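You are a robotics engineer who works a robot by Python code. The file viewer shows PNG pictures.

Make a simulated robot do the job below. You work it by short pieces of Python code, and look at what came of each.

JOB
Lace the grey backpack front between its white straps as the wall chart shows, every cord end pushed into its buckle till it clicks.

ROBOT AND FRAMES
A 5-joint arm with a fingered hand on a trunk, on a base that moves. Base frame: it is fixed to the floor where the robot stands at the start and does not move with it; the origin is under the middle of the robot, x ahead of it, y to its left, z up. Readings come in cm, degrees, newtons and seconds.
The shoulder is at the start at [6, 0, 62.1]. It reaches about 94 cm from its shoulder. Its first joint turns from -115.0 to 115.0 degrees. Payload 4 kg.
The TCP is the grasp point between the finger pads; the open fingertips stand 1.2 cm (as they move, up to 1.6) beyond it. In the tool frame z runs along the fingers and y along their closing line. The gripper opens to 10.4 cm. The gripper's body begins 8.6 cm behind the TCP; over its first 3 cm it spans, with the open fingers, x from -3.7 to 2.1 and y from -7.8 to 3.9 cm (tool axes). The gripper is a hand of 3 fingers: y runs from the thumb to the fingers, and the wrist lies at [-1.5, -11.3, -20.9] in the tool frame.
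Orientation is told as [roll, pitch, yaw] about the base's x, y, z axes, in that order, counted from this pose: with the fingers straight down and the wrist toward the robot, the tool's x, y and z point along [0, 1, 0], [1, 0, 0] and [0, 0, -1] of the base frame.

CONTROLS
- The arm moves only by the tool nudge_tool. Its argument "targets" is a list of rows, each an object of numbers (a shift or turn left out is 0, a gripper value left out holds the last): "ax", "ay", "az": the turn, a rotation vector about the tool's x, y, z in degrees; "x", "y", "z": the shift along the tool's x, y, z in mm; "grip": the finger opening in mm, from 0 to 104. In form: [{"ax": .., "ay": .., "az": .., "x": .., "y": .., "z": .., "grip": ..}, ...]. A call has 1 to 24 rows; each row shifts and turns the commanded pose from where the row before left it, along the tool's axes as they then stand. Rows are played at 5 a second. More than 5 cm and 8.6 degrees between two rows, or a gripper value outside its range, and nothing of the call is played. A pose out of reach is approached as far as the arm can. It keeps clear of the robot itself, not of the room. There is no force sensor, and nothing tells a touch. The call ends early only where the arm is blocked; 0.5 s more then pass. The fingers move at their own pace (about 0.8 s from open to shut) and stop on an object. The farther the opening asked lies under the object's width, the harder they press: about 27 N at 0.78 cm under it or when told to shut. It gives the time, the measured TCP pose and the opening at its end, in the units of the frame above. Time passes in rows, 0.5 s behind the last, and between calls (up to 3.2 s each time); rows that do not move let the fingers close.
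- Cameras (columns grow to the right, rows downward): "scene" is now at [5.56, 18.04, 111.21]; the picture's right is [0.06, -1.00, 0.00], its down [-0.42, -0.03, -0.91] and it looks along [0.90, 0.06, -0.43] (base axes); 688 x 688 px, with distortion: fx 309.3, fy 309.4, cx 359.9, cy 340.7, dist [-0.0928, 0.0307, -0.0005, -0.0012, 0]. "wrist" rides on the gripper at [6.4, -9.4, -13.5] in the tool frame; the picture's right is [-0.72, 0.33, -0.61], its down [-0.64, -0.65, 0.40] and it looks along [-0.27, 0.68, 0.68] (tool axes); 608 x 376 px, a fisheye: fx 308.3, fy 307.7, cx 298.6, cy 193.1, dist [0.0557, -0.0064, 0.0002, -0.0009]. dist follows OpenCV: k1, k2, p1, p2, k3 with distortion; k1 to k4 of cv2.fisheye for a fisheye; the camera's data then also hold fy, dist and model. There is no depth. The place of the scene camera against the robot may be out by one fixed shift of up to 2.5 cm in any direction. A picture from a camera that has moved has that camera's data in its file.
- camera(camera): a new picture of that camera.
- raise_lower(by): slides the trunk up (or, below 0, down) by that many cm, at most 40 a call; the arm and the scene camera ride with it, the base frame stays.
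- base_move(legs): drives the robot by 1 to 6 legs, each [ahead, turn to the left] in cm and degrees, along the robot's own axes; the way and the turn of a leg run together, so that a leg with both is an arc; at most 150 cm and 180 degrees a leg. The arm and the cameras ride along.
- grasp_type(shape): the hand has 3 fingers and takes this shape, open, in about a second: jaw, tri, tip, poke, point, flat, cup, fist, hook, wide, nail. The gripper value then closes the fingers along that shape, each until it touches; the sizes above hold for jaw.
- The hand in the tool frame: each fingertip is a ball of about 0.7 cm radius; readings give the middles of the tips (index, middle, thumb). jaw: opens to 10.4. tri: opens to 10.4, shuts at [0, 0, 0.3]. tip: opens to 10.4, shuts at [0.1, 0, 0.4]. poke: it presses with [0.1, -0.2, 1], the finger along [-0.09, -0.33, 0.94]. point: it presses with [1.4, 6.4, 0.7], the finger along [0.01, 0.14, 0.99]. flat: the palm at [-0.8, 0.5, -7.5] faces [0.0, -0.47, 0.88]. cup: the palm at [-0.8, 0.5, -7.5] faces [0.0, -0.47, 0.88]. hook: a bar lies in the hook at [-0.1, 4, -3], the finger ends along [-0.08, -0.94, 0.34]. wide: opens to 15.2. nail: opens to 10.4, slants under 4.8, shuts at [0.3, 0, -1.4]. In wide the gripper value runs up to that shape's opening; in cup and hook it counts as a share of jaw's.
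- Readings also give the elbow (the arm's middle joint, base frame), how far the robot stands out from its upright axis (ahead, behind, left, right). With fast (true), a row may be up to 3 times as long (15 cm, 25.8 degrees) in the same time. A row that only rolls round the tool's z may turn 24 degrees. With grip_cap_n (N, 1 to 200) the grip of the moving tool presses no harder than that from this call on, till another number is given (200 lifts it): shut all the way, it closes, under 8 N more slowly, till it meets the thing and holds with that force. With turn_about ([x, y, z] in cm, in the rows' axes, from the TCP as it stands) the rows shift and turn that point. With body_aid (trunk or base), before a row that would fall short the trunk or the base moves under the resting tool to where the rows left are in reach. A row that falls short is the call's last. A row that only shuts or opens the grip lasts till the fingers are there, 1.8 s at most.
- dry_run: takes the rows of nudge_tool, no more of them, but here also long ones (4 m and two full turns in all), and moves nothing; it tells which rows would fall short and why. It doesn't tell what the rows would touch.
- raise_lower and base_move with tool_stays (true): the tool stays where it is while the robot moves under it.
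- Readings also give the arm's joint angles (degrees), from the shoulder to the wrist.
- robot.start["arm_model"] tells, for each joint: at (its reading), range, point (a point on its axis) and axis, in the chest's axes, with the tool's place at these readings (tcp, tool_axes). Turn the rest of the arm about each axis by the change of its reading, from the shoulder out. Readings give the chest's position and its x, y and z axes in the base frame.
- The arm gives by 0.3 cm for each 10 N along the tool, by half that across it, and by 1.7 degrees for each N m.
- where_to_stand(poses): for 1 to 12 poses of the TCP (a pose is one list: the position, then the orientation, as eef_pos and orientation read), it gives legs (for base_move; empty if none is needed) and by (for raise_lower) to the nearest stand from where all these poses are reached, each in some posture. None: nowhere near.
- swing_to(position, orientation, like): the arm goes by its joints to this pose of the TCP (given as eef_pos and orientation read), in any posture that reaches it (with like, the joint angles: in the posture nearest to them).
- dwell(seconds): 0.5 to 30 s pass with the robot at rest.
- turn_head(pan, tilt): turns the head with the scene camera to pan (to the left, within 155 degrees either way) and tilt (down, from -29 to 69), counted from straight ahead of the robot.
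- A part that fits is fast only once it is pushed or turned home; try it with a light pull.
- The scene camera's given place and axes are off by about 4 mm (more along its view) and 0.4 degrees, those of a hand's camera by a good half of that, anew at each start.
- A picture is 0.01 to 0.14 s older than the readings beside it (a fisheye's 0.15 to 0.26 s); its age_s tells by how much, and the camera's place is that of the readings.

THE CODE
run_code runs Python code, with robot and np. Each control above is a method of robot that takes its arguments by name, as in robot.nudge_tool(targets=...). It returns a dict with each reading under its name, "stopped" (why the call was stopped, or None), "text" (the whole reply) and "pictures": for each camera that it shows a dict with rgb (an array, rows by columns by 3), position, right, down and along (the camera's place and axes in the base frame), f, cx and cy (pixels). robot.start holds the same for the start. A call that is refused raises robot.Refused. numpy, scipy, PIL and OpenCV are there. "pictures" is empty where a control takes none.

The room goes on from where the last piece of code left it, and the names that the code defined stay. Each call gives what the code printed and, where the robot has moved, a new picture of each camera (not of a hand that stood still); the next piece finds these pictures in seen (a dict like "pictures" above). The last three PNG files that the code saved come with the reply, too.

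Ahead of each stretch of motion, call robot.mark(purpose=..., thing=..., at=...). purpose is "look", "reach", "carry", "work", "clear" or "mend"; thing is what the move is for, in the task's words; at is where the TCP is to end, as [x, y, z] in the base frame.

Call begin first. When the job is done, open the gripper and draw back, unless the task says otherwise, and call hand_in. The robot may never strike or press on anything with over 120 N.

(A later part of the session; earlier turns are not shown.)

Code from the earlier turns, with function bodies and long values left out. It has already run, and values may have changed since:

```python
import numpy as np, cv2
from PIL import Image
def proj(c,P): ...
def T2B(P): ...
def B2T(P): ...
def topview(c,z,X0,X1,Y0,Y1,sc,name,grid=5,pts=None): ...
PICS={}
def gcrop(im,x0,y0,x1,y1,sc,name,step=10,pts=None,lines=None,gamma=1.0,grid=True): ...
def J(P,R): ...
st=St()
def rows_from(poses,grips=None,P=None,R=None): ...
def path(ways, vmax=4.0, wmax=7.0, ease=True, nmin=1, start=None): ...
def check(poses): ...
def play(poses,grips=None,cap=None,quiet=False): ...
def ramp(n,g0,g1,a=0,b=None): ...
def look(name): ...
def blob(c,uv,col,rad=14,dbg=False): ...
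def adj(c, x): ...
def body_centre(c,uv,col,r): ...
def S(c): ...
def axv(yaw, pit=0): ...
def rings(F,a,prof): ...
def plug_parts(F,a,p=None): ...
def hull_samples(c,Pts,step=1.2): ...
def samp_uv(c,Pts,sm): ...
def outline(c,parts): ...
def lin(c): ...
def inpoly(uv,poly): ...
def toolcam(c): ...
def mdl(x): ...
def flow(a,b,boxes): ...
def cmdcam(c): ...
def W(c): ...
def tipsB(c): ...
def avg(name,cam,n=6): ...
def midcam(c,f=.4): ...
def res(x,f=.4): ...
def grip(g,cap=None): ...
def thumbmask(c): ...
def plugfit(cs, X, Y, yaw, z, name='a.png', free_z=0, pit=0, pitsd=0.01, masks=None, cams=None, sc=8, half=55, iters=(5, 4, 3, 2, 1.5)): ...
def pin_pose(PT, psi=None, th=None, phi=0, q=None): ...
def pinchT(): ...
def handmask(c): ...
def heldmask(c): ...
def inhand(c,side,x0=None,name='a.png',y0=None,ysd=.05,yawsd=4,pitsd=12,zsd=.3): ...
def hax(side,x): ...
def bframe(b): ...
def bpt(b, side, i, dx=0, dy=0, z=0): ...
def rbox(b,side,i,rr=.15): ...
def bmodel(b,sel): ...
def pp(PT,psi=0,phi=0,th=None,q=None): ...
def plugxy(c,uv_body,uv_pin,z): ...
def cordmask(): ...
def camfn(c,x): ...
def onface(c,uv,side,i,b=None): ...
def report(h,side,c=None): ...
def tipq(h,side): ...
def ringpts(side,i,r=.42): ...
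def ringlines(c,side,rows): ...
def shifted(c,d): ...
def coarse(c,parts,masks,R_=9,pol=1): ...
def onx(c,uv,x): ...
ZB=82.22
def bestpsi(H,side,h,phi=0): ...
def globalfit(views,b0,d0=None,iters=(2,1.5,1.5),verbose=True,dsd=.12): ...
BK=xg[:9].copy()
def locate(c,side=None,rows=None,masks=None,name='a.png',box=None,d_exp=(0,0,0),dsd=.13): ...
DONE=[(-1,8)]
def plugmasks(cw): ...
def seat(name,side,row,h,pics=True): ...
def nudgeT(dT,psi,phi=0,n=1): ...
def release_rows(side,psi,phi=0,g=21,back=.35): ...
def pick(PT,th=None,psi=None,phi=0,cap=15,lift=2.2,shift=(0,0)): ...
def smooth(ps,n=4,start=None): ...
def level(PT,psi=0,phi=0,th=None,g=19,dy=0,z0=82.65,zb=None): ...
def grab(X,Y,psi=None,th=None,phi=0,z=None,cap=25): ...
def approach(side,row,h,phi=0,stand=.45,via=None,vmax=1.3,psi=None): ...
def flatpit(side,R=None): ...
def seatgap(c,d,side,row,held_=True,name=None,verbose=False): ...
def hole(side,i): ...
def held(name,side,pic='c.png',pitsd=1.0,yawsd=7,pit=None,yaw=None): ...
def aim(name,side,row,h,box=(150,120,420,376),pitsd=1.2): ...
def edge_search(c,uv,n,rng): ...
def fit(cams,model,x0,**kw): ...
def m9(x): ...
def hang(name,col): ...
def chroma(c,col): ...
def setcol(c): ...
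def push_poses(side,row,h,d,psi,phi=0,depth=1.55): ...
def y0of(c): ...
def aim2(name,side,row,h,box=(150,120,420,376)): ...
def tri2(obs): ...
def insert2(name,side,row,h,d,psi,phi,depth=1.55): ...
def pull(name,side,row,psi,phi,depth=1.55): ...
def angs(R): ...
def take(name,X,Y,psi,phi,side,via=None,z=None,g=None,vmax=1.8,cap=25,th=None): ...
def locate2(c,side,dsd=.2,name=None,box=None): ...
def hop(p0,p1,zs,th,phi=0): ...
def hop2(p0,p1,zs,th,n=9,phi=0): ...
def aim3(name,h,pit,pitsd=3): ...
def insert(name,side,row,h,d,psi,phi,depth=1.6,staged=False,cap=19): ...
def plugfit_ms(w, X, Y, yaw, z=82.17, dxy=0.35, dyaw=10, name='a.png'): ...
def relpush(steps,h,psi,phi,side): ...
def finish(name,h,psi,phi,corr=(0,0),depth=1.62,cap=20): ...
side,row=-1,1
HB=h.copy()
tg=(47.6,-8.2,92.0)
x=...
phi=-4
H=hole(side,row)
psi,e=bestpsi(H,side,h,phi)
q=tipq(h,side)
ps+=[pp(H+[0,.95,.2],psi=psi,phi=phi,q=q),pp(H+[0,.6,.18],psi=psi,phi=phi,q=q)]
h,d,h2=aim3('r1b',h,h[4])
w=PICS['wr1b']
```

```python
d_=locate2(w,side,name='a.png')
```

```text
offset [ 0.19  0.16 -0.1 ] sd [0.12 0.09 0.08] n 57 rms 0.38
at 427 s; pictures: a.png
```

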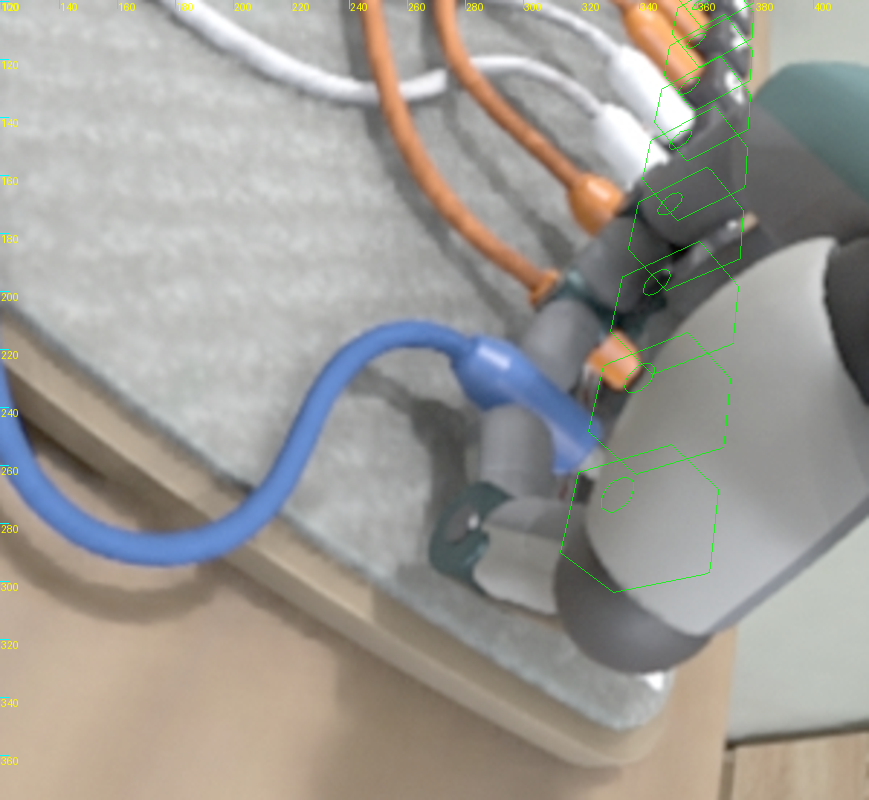

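```python
def hp(c):
    g=c['rgb'].astype(np.float32).mean(2); g=np.log(g+8); return cv2.GaussianBlur(g,(0,0),.7)-cv2.GaussianBlur(g,(0,0),3.5)
def fabmask(c):
    im=c['rgb'].astype(int); sat=im.max(2)-im.min(2); v=im.mean(2)
    m=((sat<22)&(v>70)&(v<205)).astype(np.uint8)
    for p in handmask(c): cv2.fillPoly(m,[np.round(p).astype(np.int32)],0)
    cv2.fillPoly(m,[np.array([[270,200],[345,200],[345,290],[270,290]],np.int32)],0)
    return cv2.erode(m,np.ones((9,9),np.uint8))
from scipy.ndimage import map_coordinates as mc
def register(cref,dref,c,d0,Xr=(52.4,64),Yr=(-8,9),z=81.5,dsd=.3):
    XX,YY=np.meshgrid(np.arange(*Xr,.06),np.arange(*Yr,.06)); P=T2B(np.c_[XX.ravel(),YY.ravel(),np.full(XX.size,z)])
    ua=proj(shifted(W(cref),dref),P); ub=proj(shifted(W(c),d0),P)
    ins=lambda u:(u[:,0]>8)&(u[:,0]<600)&(u[:,1]>8)&(u[:,1]<368)
    ok=ins(ua)&ins(ub); P,ua,ub=P[ok],ua[ok],ub[ok]
    ok=(mc(fabmask(cref),ua.T[::-1],order=0)>0)&(mc(fabmask(c),ub.T[::-1],order=0)>0); P,ua=P[ok],ua[ok]
    A=mc(hp(cref),ua.T[::-1],order=1); B=hp(c); cw=W(c); A=np.clip(A,-.06,.06)
    def sc(d):
        b=np.clip(mc(B,proj(shifted(cw,d),P).T[::-1],order=1),-.06,.06); return -np.corrcoef(A,b)[0,1]
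    from scipy.optimize import minimize
    best=min([np.array(d0)+[a,b,0] for a in np.arange(-.3,.31,.075) for b in np.arange(-.3,.31,.075)],key=sc)
    o=minimize(sc,best,method='Nelder-Mead',options=dict(xatol=.003,fatol=1e-4,initial_simplex=best+np.vstack([np.zeros(3),np.eye(3)*.06])))
    print('registered',o.x,'corr %.2f'%-o.fun,'n',len(A)); return o.x
DR=np.array([-.05,.16,-.2])
register(PICS['wr2c'],DR,PICS['wr2b'],[0,.1,-.2])
d1=register(PICS['wr2c'],DR,w,[0,.05,-.2]); d2=register(PICS['wr2b'],[.04,.11,-.21],w,[0,.05,-.2])
def seated(cs,side,rows_):
    ax_=T2B(bframe(BK)@[0,side,0]); return [outline(cs,plug_parts(T2B(hole(side,i)),ax_)[:1])[0] for i in rows_]
c0=PICS['wr2c']; cs0=shifted(W(c0),DR); cs=shifted(W(w),d1)
A=gcrop(c0['rgb'],280,120,370,280,6,None,grid=False,gamma=.6,lines=seated(cs0,-1,[3,4,5,6])+ringlines(cs0,-1,[2]))
B=gcrop(w['rgb'],280,120,370,280,6,None,grid=False,gamma=.6,lines=seated(cs,-1,[2,3,4,5])+ringlines(cs,-1,[1]))
Image.fromarray(np.hstack([A,B])).save('a.png')
for hh in (h,h2): print(B2T(st.P+st.R@tipq(hh,side))+d1-hole(side,row))
```

```text
registered [ 0.04  0.17 -0.12] corr 0.87 n 31222
registered [ 0.04  0.17 -0.14] corr 0.78 n 23109
registered [ 0.05  0.11 -0.22] corr 0.78 n 23044
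[-0.14  0.85  0.24]
[-0.07  0.64  0.18]
at 427 s; pictures: a.png
```

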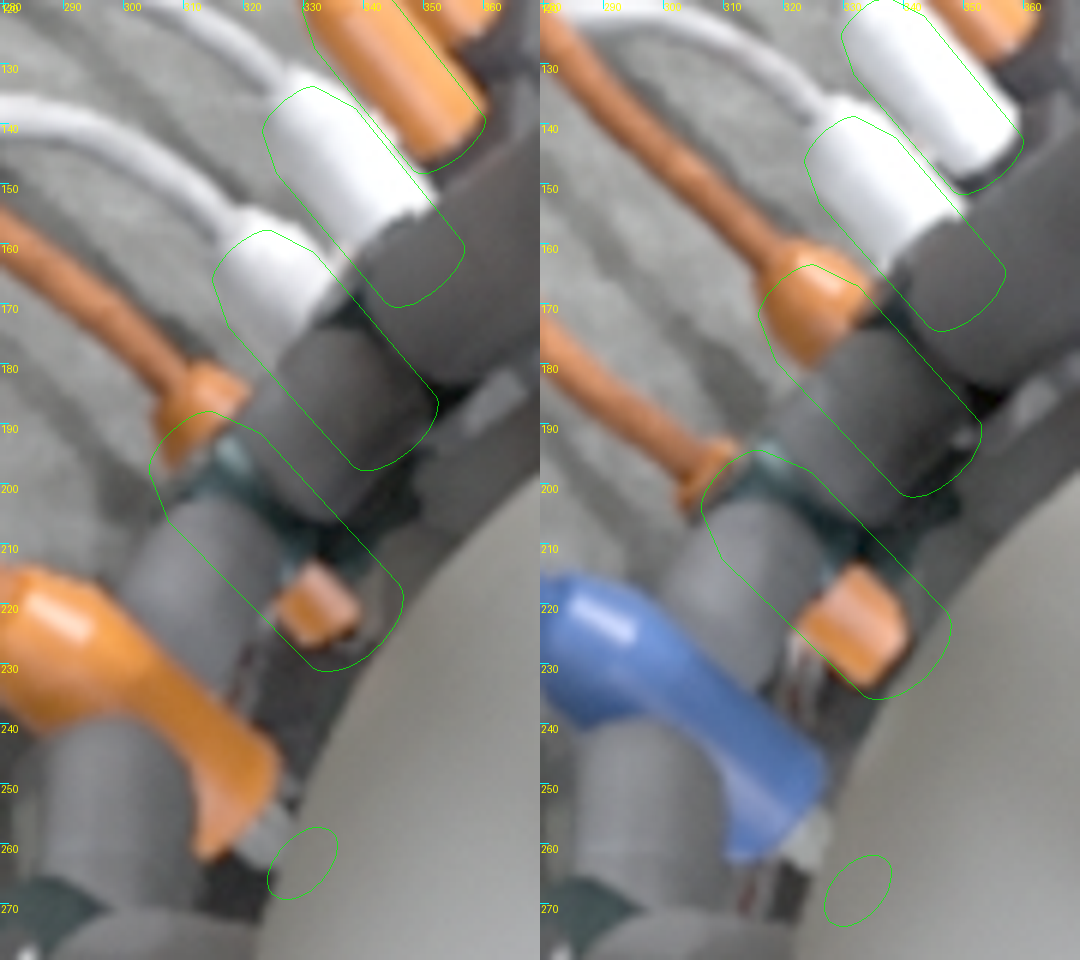

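```python
psi=-4.1
robot.mark(purpose='work',thing='blue cord end into buckle R1',at=[float(v) for v in T2B(H+[0,1.0,0])])
play(relpush([[.1,-.28,-.15],[.1,-.5,-.15]],h,psi,phi,side),cap=20)
h,d,h2=aim3('r1c',h,h[4]); w=PICS['wr1c']; print(h,h2,d)
d1=register(PICS['wr2c'],DR,w,[0,.1,-.2]); d2=register(PICS['wr2b'],[.04,.11,-.21],w,[0,.1,-.2]); d=(d1+d2)/2
for hh in (h,h2): print(B2T(st.P+st.R@tipq(hh,side))+d-hole(side,row))
cs=shifted(W(w),d1)
B=gcrop(w['rgb'],280,120,370,280,6,None,grid=False,gamma=.6,lines=seated(cs,-1,[2,3,4,5])+ringlines(cs,-1,[1]))
Image.fromarray(np.hstack([A,B])).save('a.png')
```

```text
t 427.5 stop None cmdT [55.7  -8.02 81.93] errT [0.05 0.12 0.11] errR [ 0.01 -0.5  -0.1 ] gap 0.76 tips [[0.34, 0.88, -1.43], [-0.93, -0.26, -5.83], [0.24, -1.29, -1.44]] chz 96.0
fit [ 0.37 -0.12 -1.53  4.5   9.19] sd [0.03 0.05 0.06 1.24 1.32] n 91 rms 0.36
fit [ 0.2   0.18 -1.17 -0.07  3.42] sd [0.07 0.11 0.13 2.69 3.32] n 93 rms 0.34
offset [0.46 0.36 0.19] sd [0.09 0.09 0.07] n 67 rms 0.57
tip-hole [0.33 0.66 0.37] yaw err 0.4 pitch -1.4 [-3.6  1.1]
tip-hole [0.43 0.43 0.29] yaw err -4.5 pitch 4.1 [-3.4  6.1]
[ 0.37 -0.12 -1.53  4.5   9.19] [ 0.2   0.18 -1.17 -0.07  3.42] [0.49 0.47 0.11]
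registered [-0.    0.19 -0.11] corr 0.81 n 23236
registered [ 0.01  0.13 -0.18] corr 0.79 n 23063
[-0.15  0.34  0.12]
[-0.05  0.11  0.04]
at 428 s; pictures: scene, wrist, b.png, a.png
```

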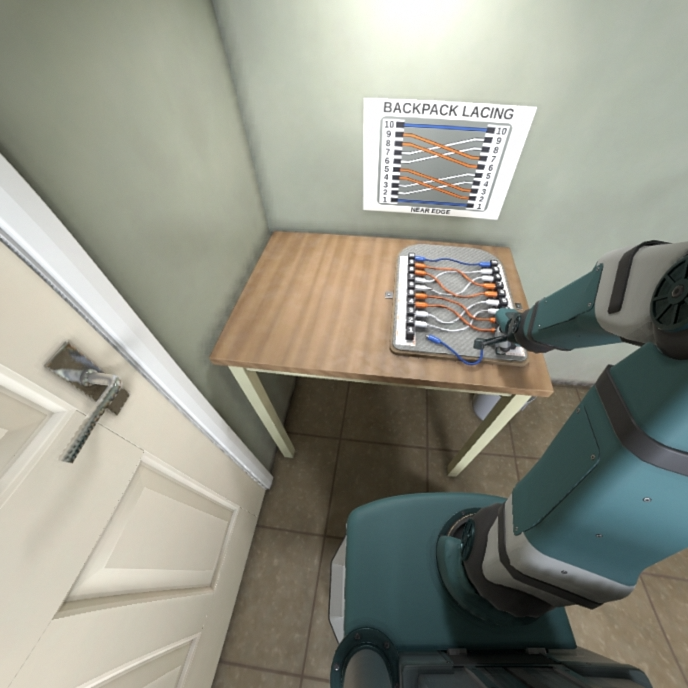

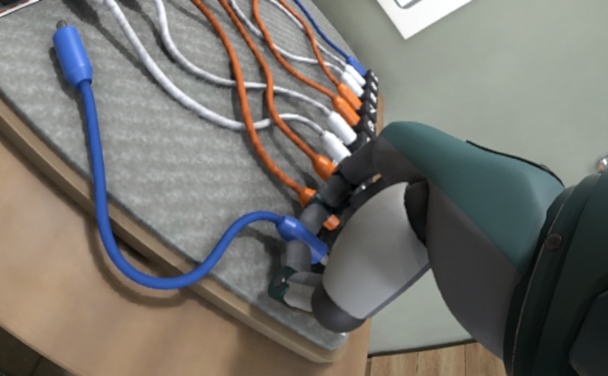

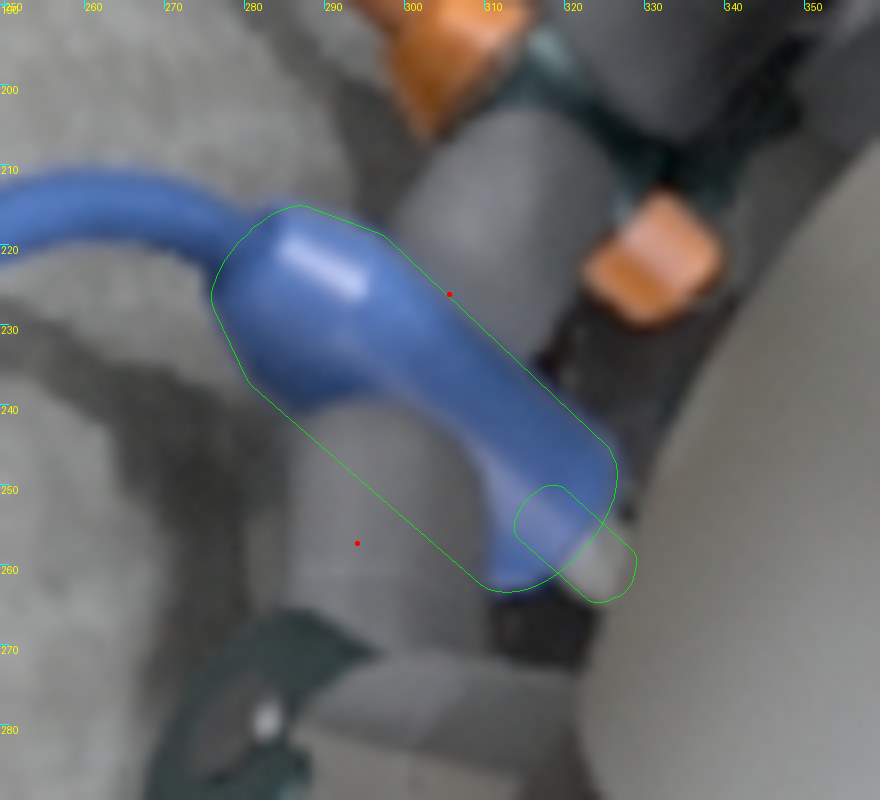

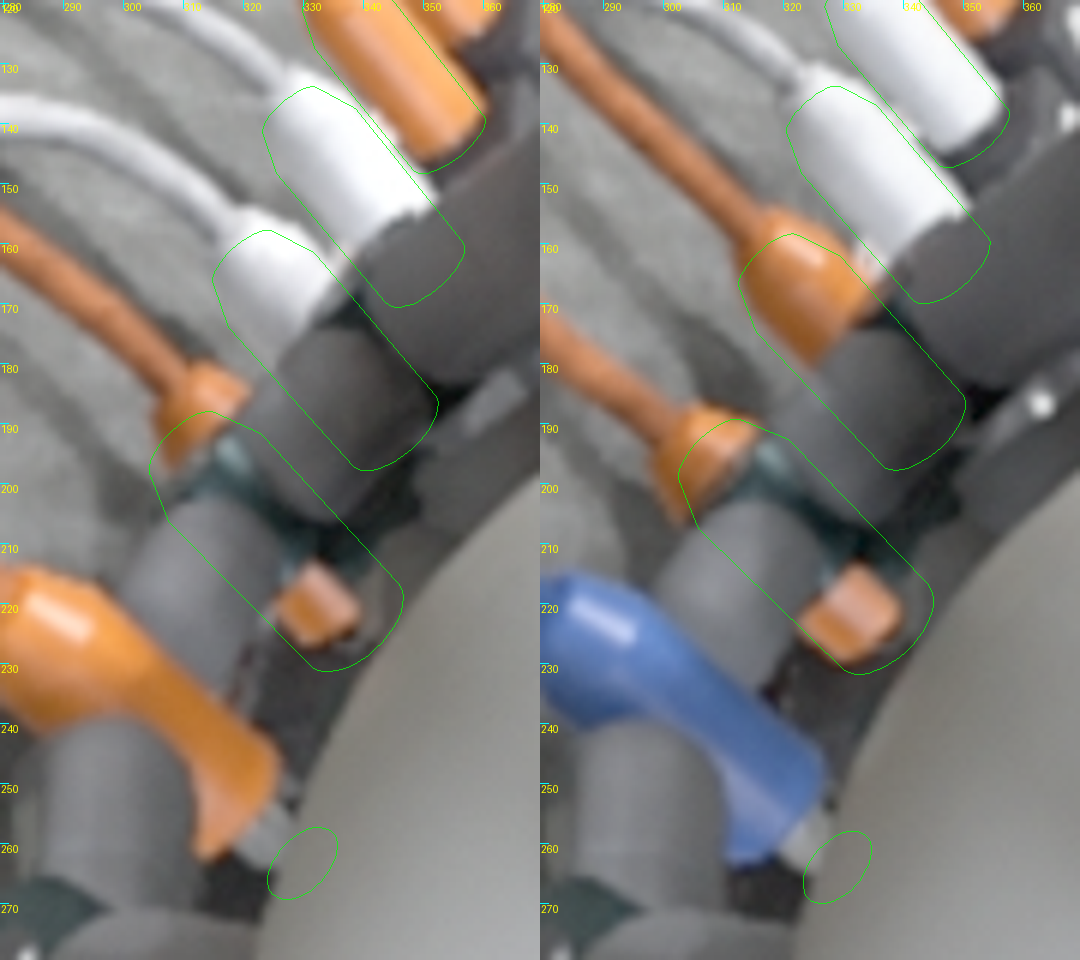

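```python
hh=(h*2+h2)/3
H=hole(side,row); q=tipq(hh,side); ax_=bframe(BK)@[0,side,0]; t0=B2T(st.P+st.R@q); y0=(t0-H)@ax_; cc=np.array([.08,0,-.05]); print(y0)
mk=lambda y:pp(t0+ax_*(y-y0)+cc,psi=psi,phi=phi,q=q)
play([mk(y) for y in (y0+.25,(y0+.25+.8)/2,.8)],cap=20)
w,_=look('r1im'); hm=inhand(w,side,h,name='c.png',pitsd=3,yawsd=6,zsd=1,y0=h[1])
dref=locate2(PICS['wr2im'],side); dm=register(PICS['wr2im'],dref,w,dref)
print('tip',B2T(st.P+st.R@tipq(hm,side))+dm-H,'slip',(h[0]-hm[0])*side)
Image.fromarray(np.hstack([gcrop(c['rgb'],270,170,350,280,8,None,grid=False,gamma=.6) for c in (PICS['wr2im'],w)])).save('a.png')
```

```text
-0.10689917547002836
t 428.5 stop None cmdT [55.79 -8.95 81.85] errT [0.11 0.35 0.04] errR [-0.12 -0.49  0.29] gap 0.72 tips [[0.34, 0.88, -1.43], [-0.93, -0.26, -5.83], [0.24, -1.29, -1.44]] chz 95.86
fit [ 0.38 -0.08 -1.45  6.   10.05] sd [0.03 0.05 0.06 1.14 1.22] n 92 rms 0.35
offset [-0.08  0.01 -0.08] sd [0.04 0.08 0.08] n 95 rms 0.25
registered [ 0.    0.39 -0.09] corr 0.75 n 24825
tip [ 0.03 -0.34  0.02] slip 0.007533243178571791
at 428 s; pictures: scene, wrist, c.png, a.png
```

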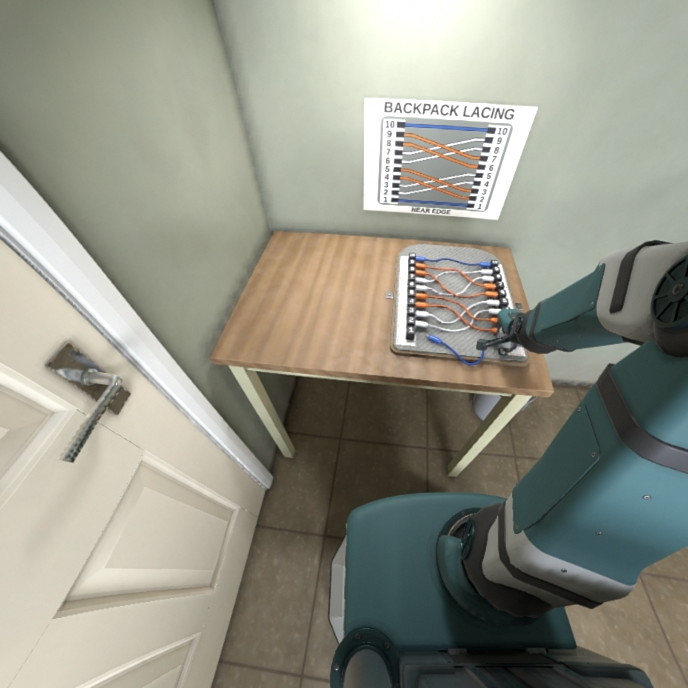

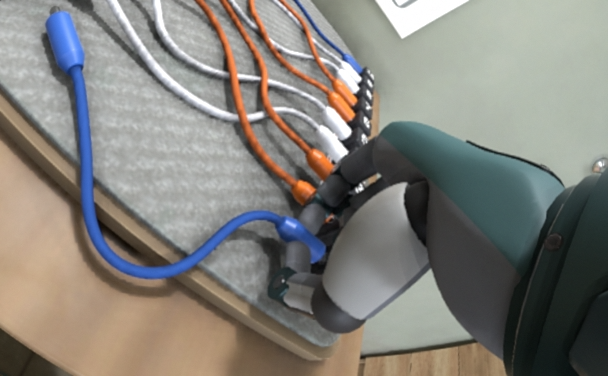

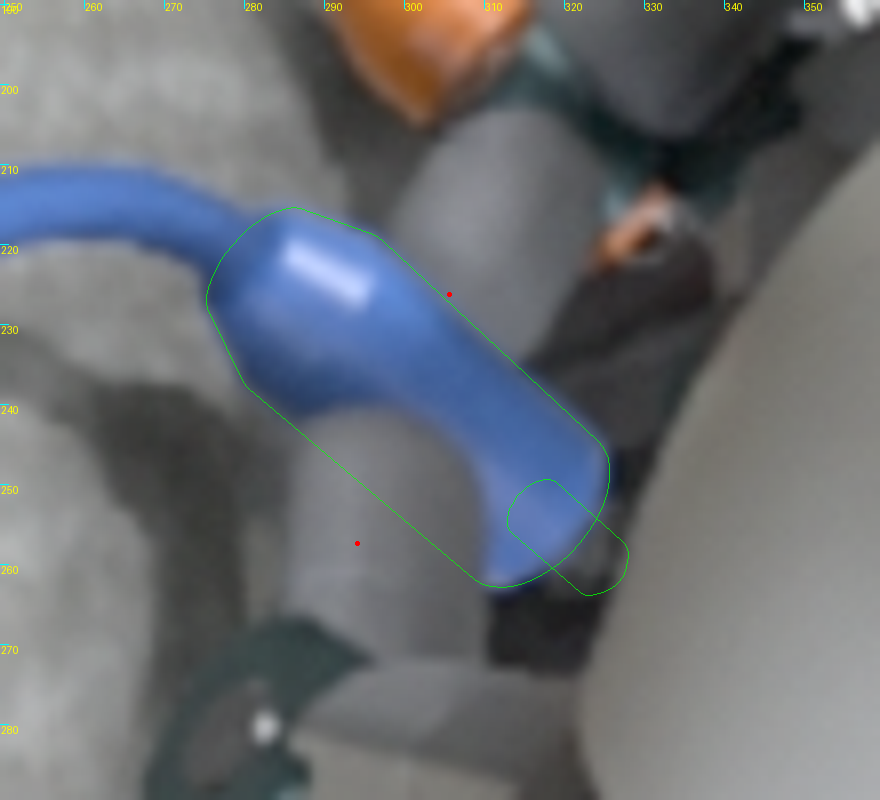

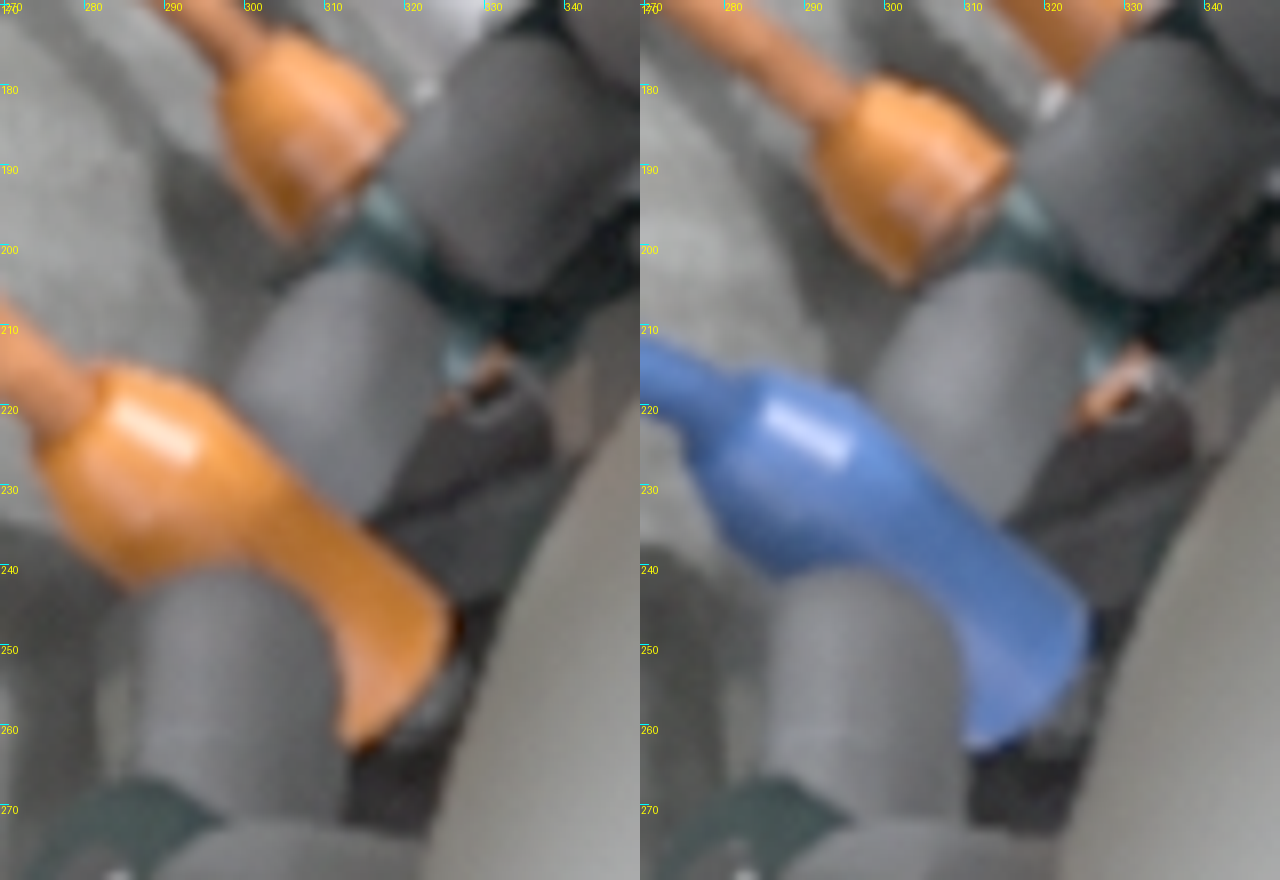

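```python
play([mk(y) for y in (1.12,1.42,1.7)],cap=20)
w,_=look('r1ia'); dref=np.array([-0.01,0.51,-0.25]); d2=register(PICS['wr2ia'],dref,w,dref)
g=seatgap(w,d2,side,row,name='b.png'); print('gap',g)
Image.fromarray(np.hstack([gcrop(c['rgb'],270,170,350,280,8,None,grid=False,gamma=.6) for c in (PICS['wr2ia'],w)])).save('a.png')
```

```text
t 429.3 stop None cmdT [55.79 -9.87 81.82] errT [-0.08  0.78  0.15] errR [-0.26 -0.78  0.78] gap 0.78 tips [[0.34, 0.88, -1.43], [-0.93, -0.26, -5.83], [0.31, -1.18, -1.57]] chz 95.94
registered [ 0.05  0.62 -0.14] corr 0.73 n 24557
gap [-0.06  0.04 -0.03]
at 429 s; pictures: scene, wrist, b.png, a.png
```

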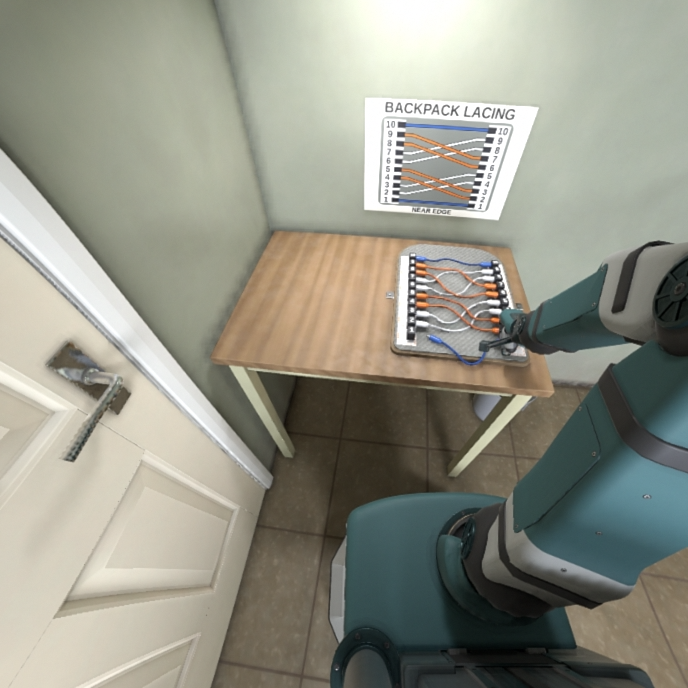

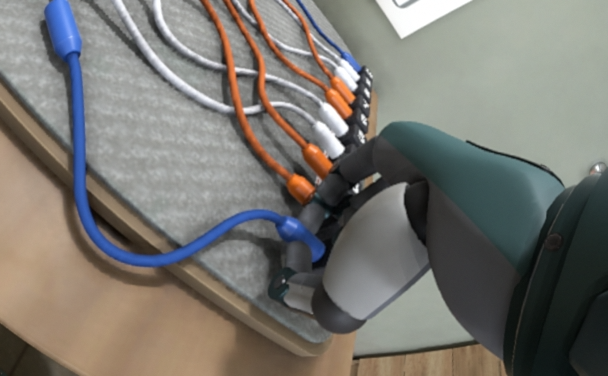

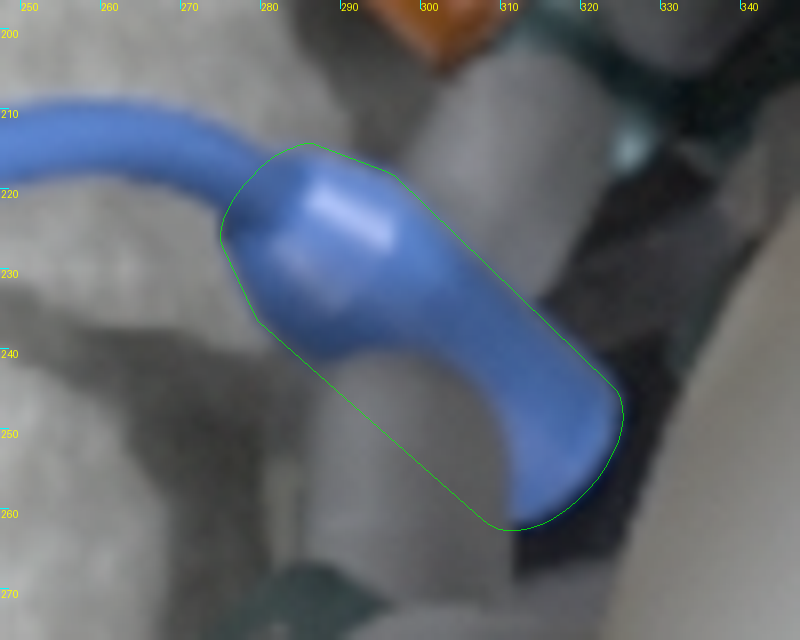

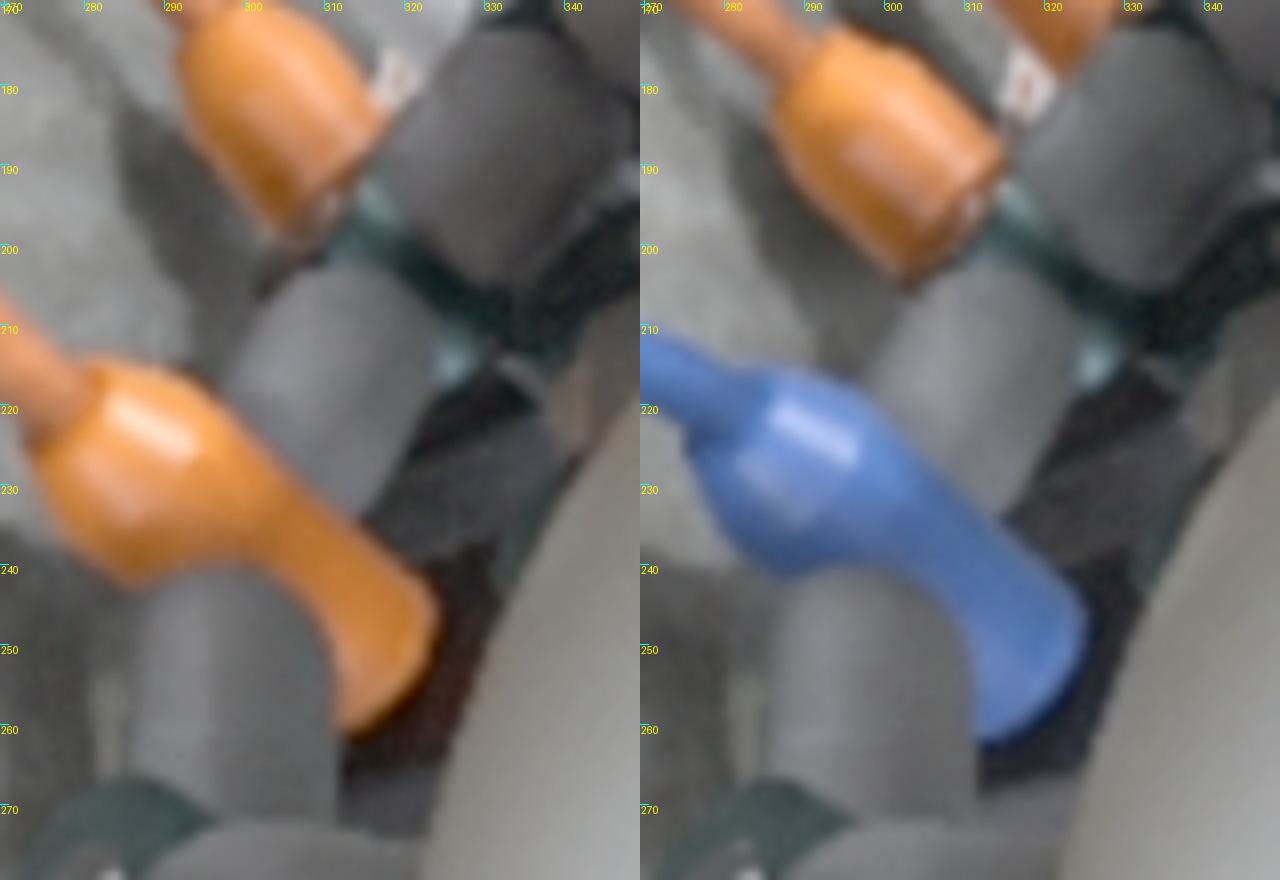

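```python
play(nudgeT([0,-side*1.2,0],psi,phi,n=3),cap=5)
w,s=look('r1ib'); dref=np.array([-0.13,-0.21,-0.14]); d3=register(PICS['wr2ib'],dref,w,dref)
g=seatgap(w,d3,side,row,name='b.png'); print('gap',g,'held back',d3[1]*side)
Image.fromarray(np.hstack([gcrop(c['rgb'],270,170,350,280,8,None,grid=False,gamma=.6) for c in (PICS['wr2ib'],w)])).save('a.png')
x=plugfit_ms(w,55.3,7.6,62,name='c.png'); print(x)
```

```text
t 430.4 stop None cmdT [55.79 -8.64 81.81] errT [ 0.07 -0.14  0.2 ] errR [-0.03 -0.6  -0.2 ] gap 0.78 tips [[0.27, 0.92, -1.39], [-0.93, -0.26, -5.83], [0.15, -1.26, -1.5]] chz 96.08
registered [-0.11 -0.29 -0.07] corr 0.69 n 19274
gap [-0.1  -0.08 -0.09] held back 0.2929092565996838
fit [55.22  7.45 64.1  82.17 -0.  ] sd [0.01 0.01 0.42 0.   0.01] n 129 rms 0.41
[55.22  7.45 64.1  82.17 -0.  ]
at 430 s; pictures: scene, wrist, b.png, a.png, c.png
```

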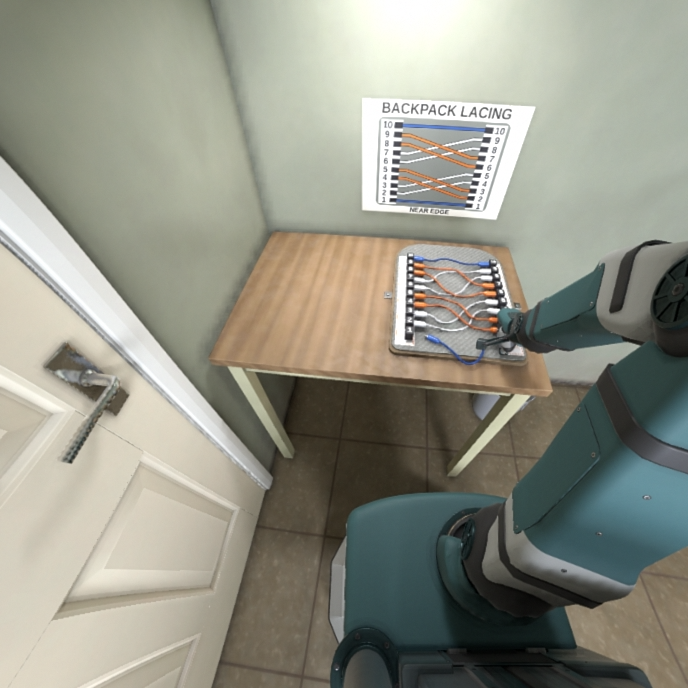

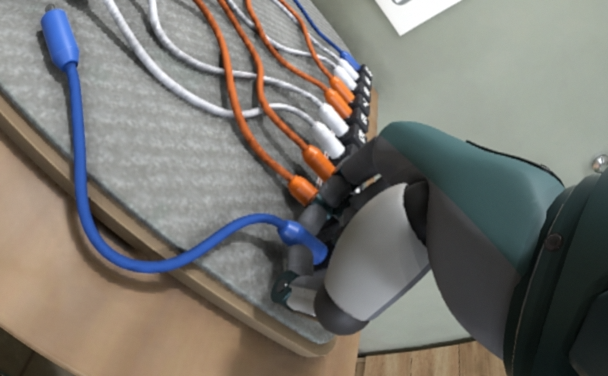

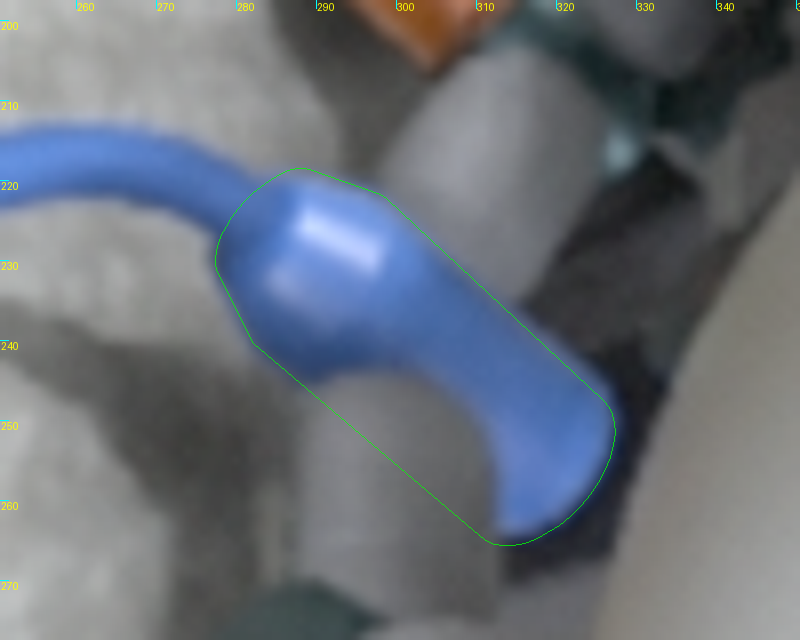

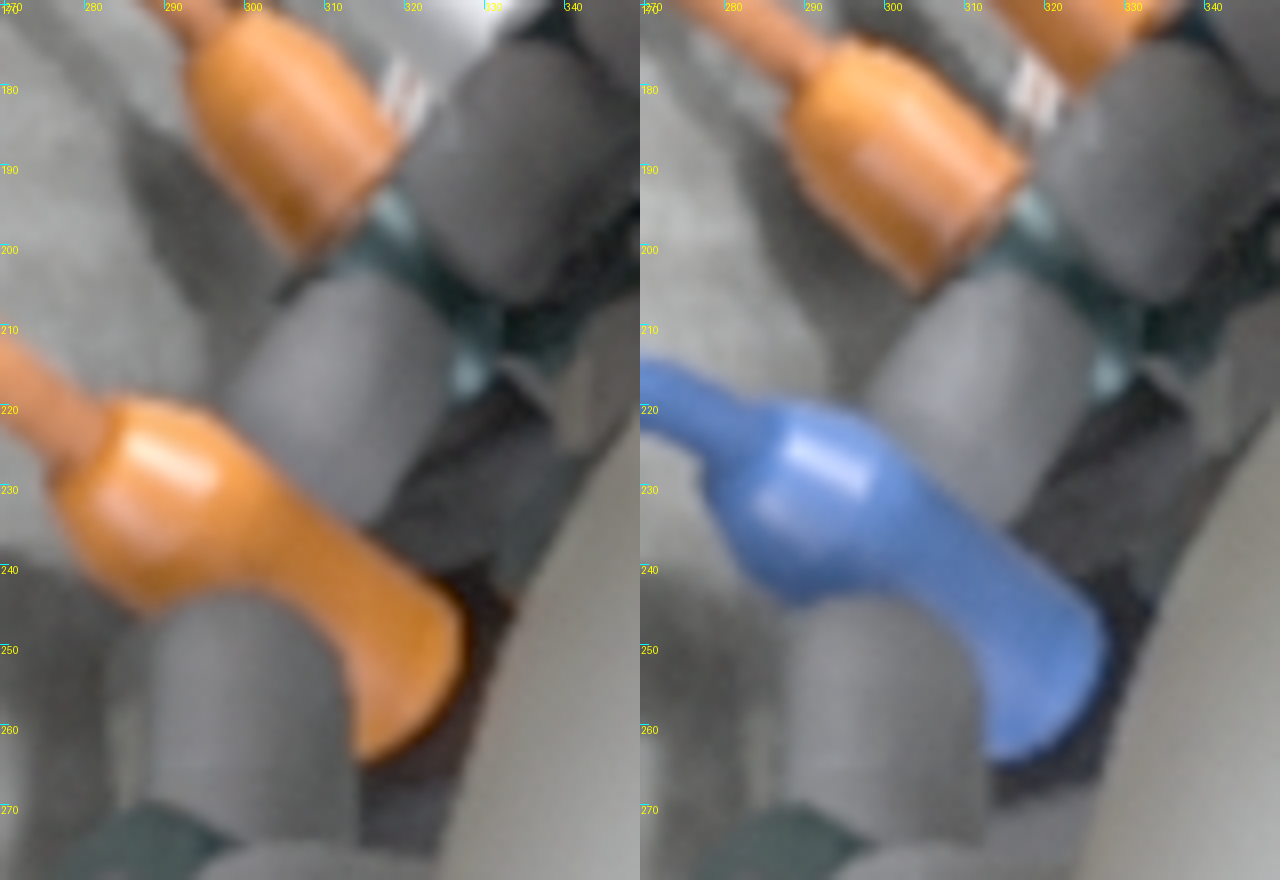

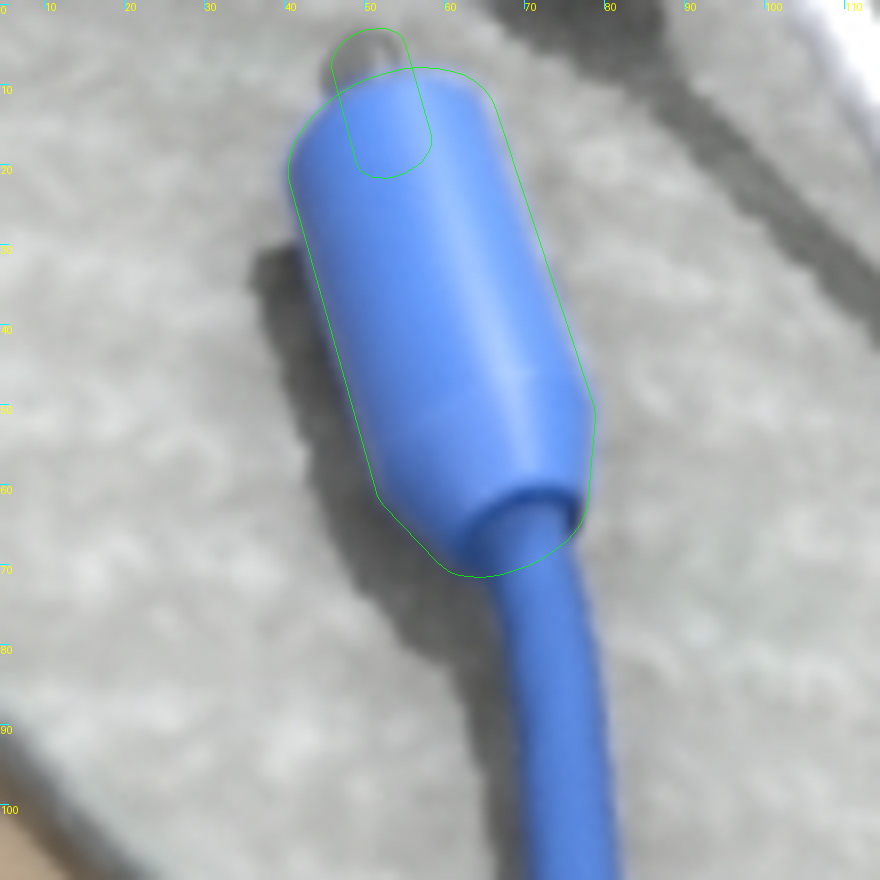

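```python
DONE.append((-1,1))
ps,gs,p0=release_rows(side,psi,phi,g=19)
robot.mark(purpose='clear',thing='blue cord end in buckle R1',at=[float(v) for v in T2B(p0+[0,.4,2.0])])
up=[pp(p0+[0,.1,1.1],psi=psi,phi=phi),pp(p0+[0,.6,2.1],psi=psi,phi=phi)]
play(ps+up,gs+[None,None],cap=18)
w,s=look('r1z'); gcrop(w['rgb'],200,130,420,350,4,'a.png',grid=False,gamma=.6)
side,row=1,1; phi=-3
tgt=(55.1,7.35,84.5)
robot.mark(purpose='reach',thing='free end of the blue cord',at=[float(v) for v in T2B(tgt)])
ps=path([pp((55.4,0,86.0),th=0,phi=-3.5),pp(tgt,th=6,phi=phi)],vmax=3.2)
play(ps,ramp(len(ps),19,23,a=1,b=3)); psi=angs(st.R)[2]
w,s=look('l1v'); x=plugfit_ms(w,55.2,7.4,63,name='b.png'); print(x,angs(st.R))
```

```text
t 431.9 stop None cmdT [55.79 -8.39 83.91] errT [ 0.07 -0.11 -0.12] errR [-0.03 -0.1  -0.  ] gap 2.04 tips [[0.26, 1.71, -1.39], [-0.91, -0.39, -5.34], [0.23, -1.8, -1.51]] chz 96.09
t 433.6 stop None cmdT [55.29  7.23 83.11] errT [ 0.22 -0.09 -0.2 ] errR [ 0.    0.1  -0.25] gap 2.3 tips [[0.23, 1.91, -1.47], [-0.91, -0.28, -4.72], [0.24, -2.04, -1.5]] chz 96.1
fit [55.22  7.43 66.4  82.17 -0.  ] sd [0.02 0.02 1.07 0.   0.01] n 66 rms 0.2
[55.22  7.43 66.4  82.17 -0.  ] (np.float64(5.991747080868629), np.float64(2.9999999999999756), np.float64(-2.13315884009252))
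at 434 s; pictures: scene, wrist, a.png, b.png
```

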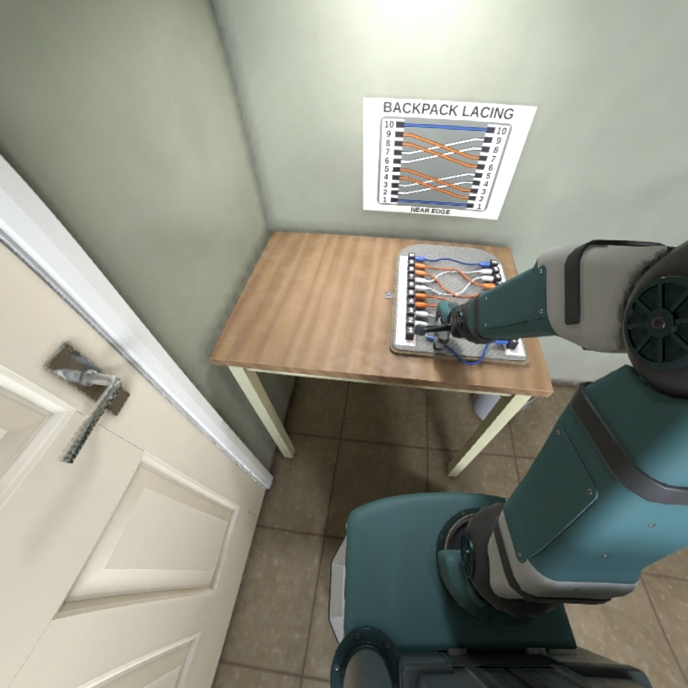

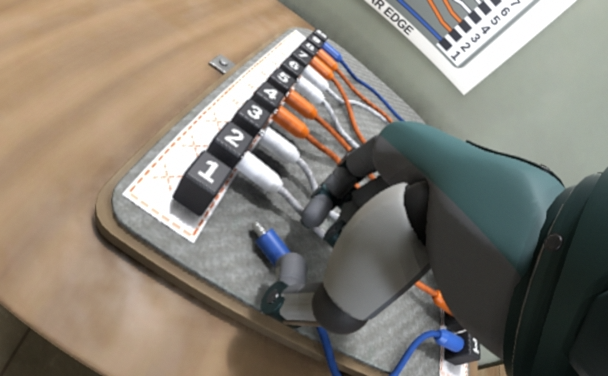

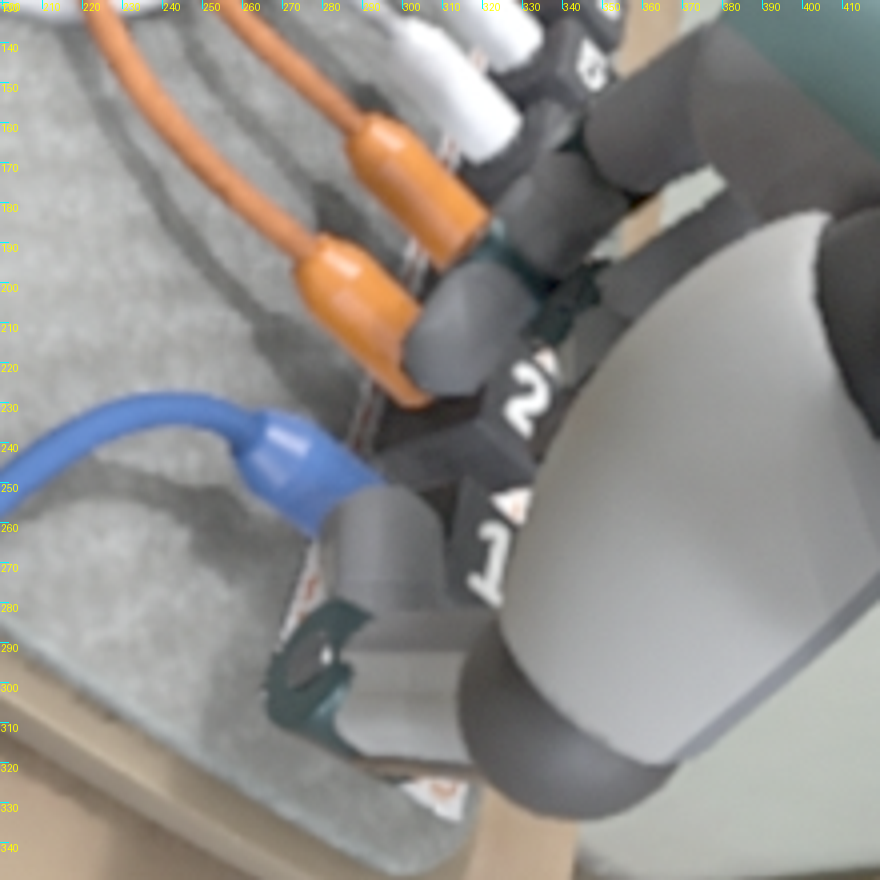

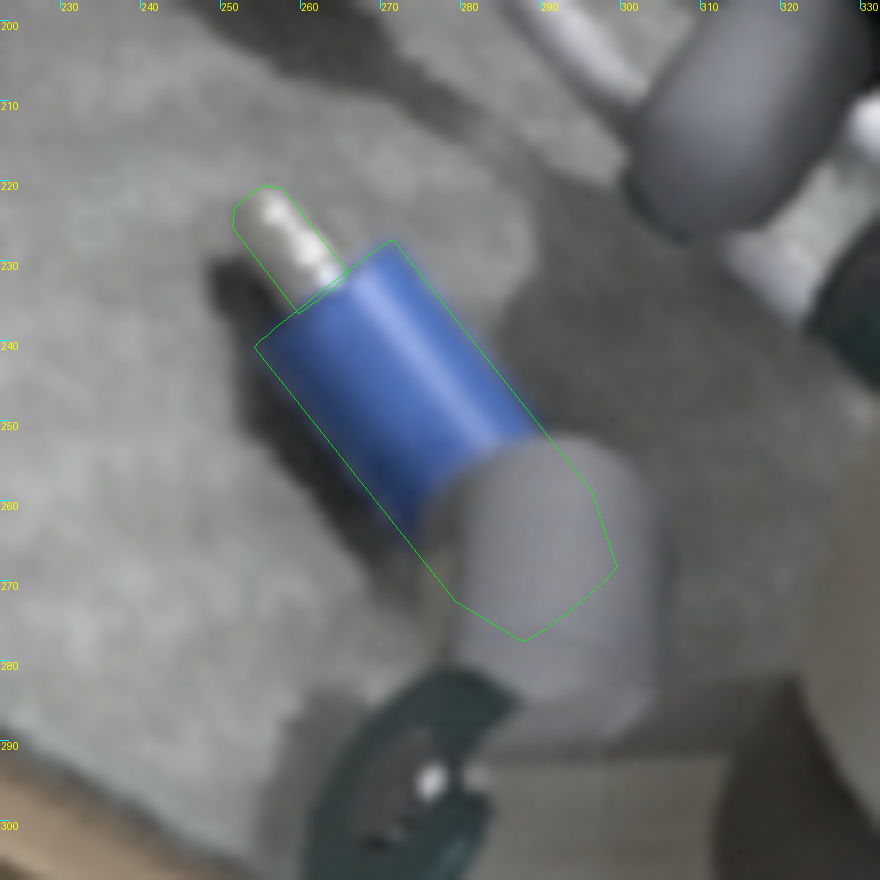

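```python
robot.mark(purpose='reach',thing='free end of the blue cord',at=[float(v) for v in T2B([54.6,7.35,82.2])])
psi=-2.2
ps=[pp((55.0,7.35,83.6),psi=psi,phi=phi),pp((54.92,7.35,82.7),psi=psi,phi=phi),pp((54.75,7.35,ZB+.2),psi=psi,phi=phi),pp((54.55,7.35,ZB+.16),psi=psi,phi=phi)]
play(ps+[ps[-1]],[22,21,17,14.5,14.5],cap=14)
w,s=look('l1l'); x=plugfit_ms(w,54.8,7.4,78,name='b.png'); print(x,angs(st.R))
```

```text
t 435.0 stop None cmdT [54.74  7.22 80.99] errT [ 0.17 -0.18 -0.02] errR [ 0.04 -0.1  -0.1 ] gap 1.11 tips [[0.31, 1.08, -1.5], [-0.72, -0.29, -5.34], [0.33, -1.12, -1.73]] chz 96.1
fit [54.97  7.02 82.76 82.17  0.  ] sd [0.01 0.02 0.63 0.   0.01] n 60 rms 0.35
[54.97  7.02 82.76 82.17  0.  ] (np.float64(5.850297308751675), np.float64(3.0), np.float64(-1.8923274452800598))
at 435 s; pictures: scene, wrist, b.png
```

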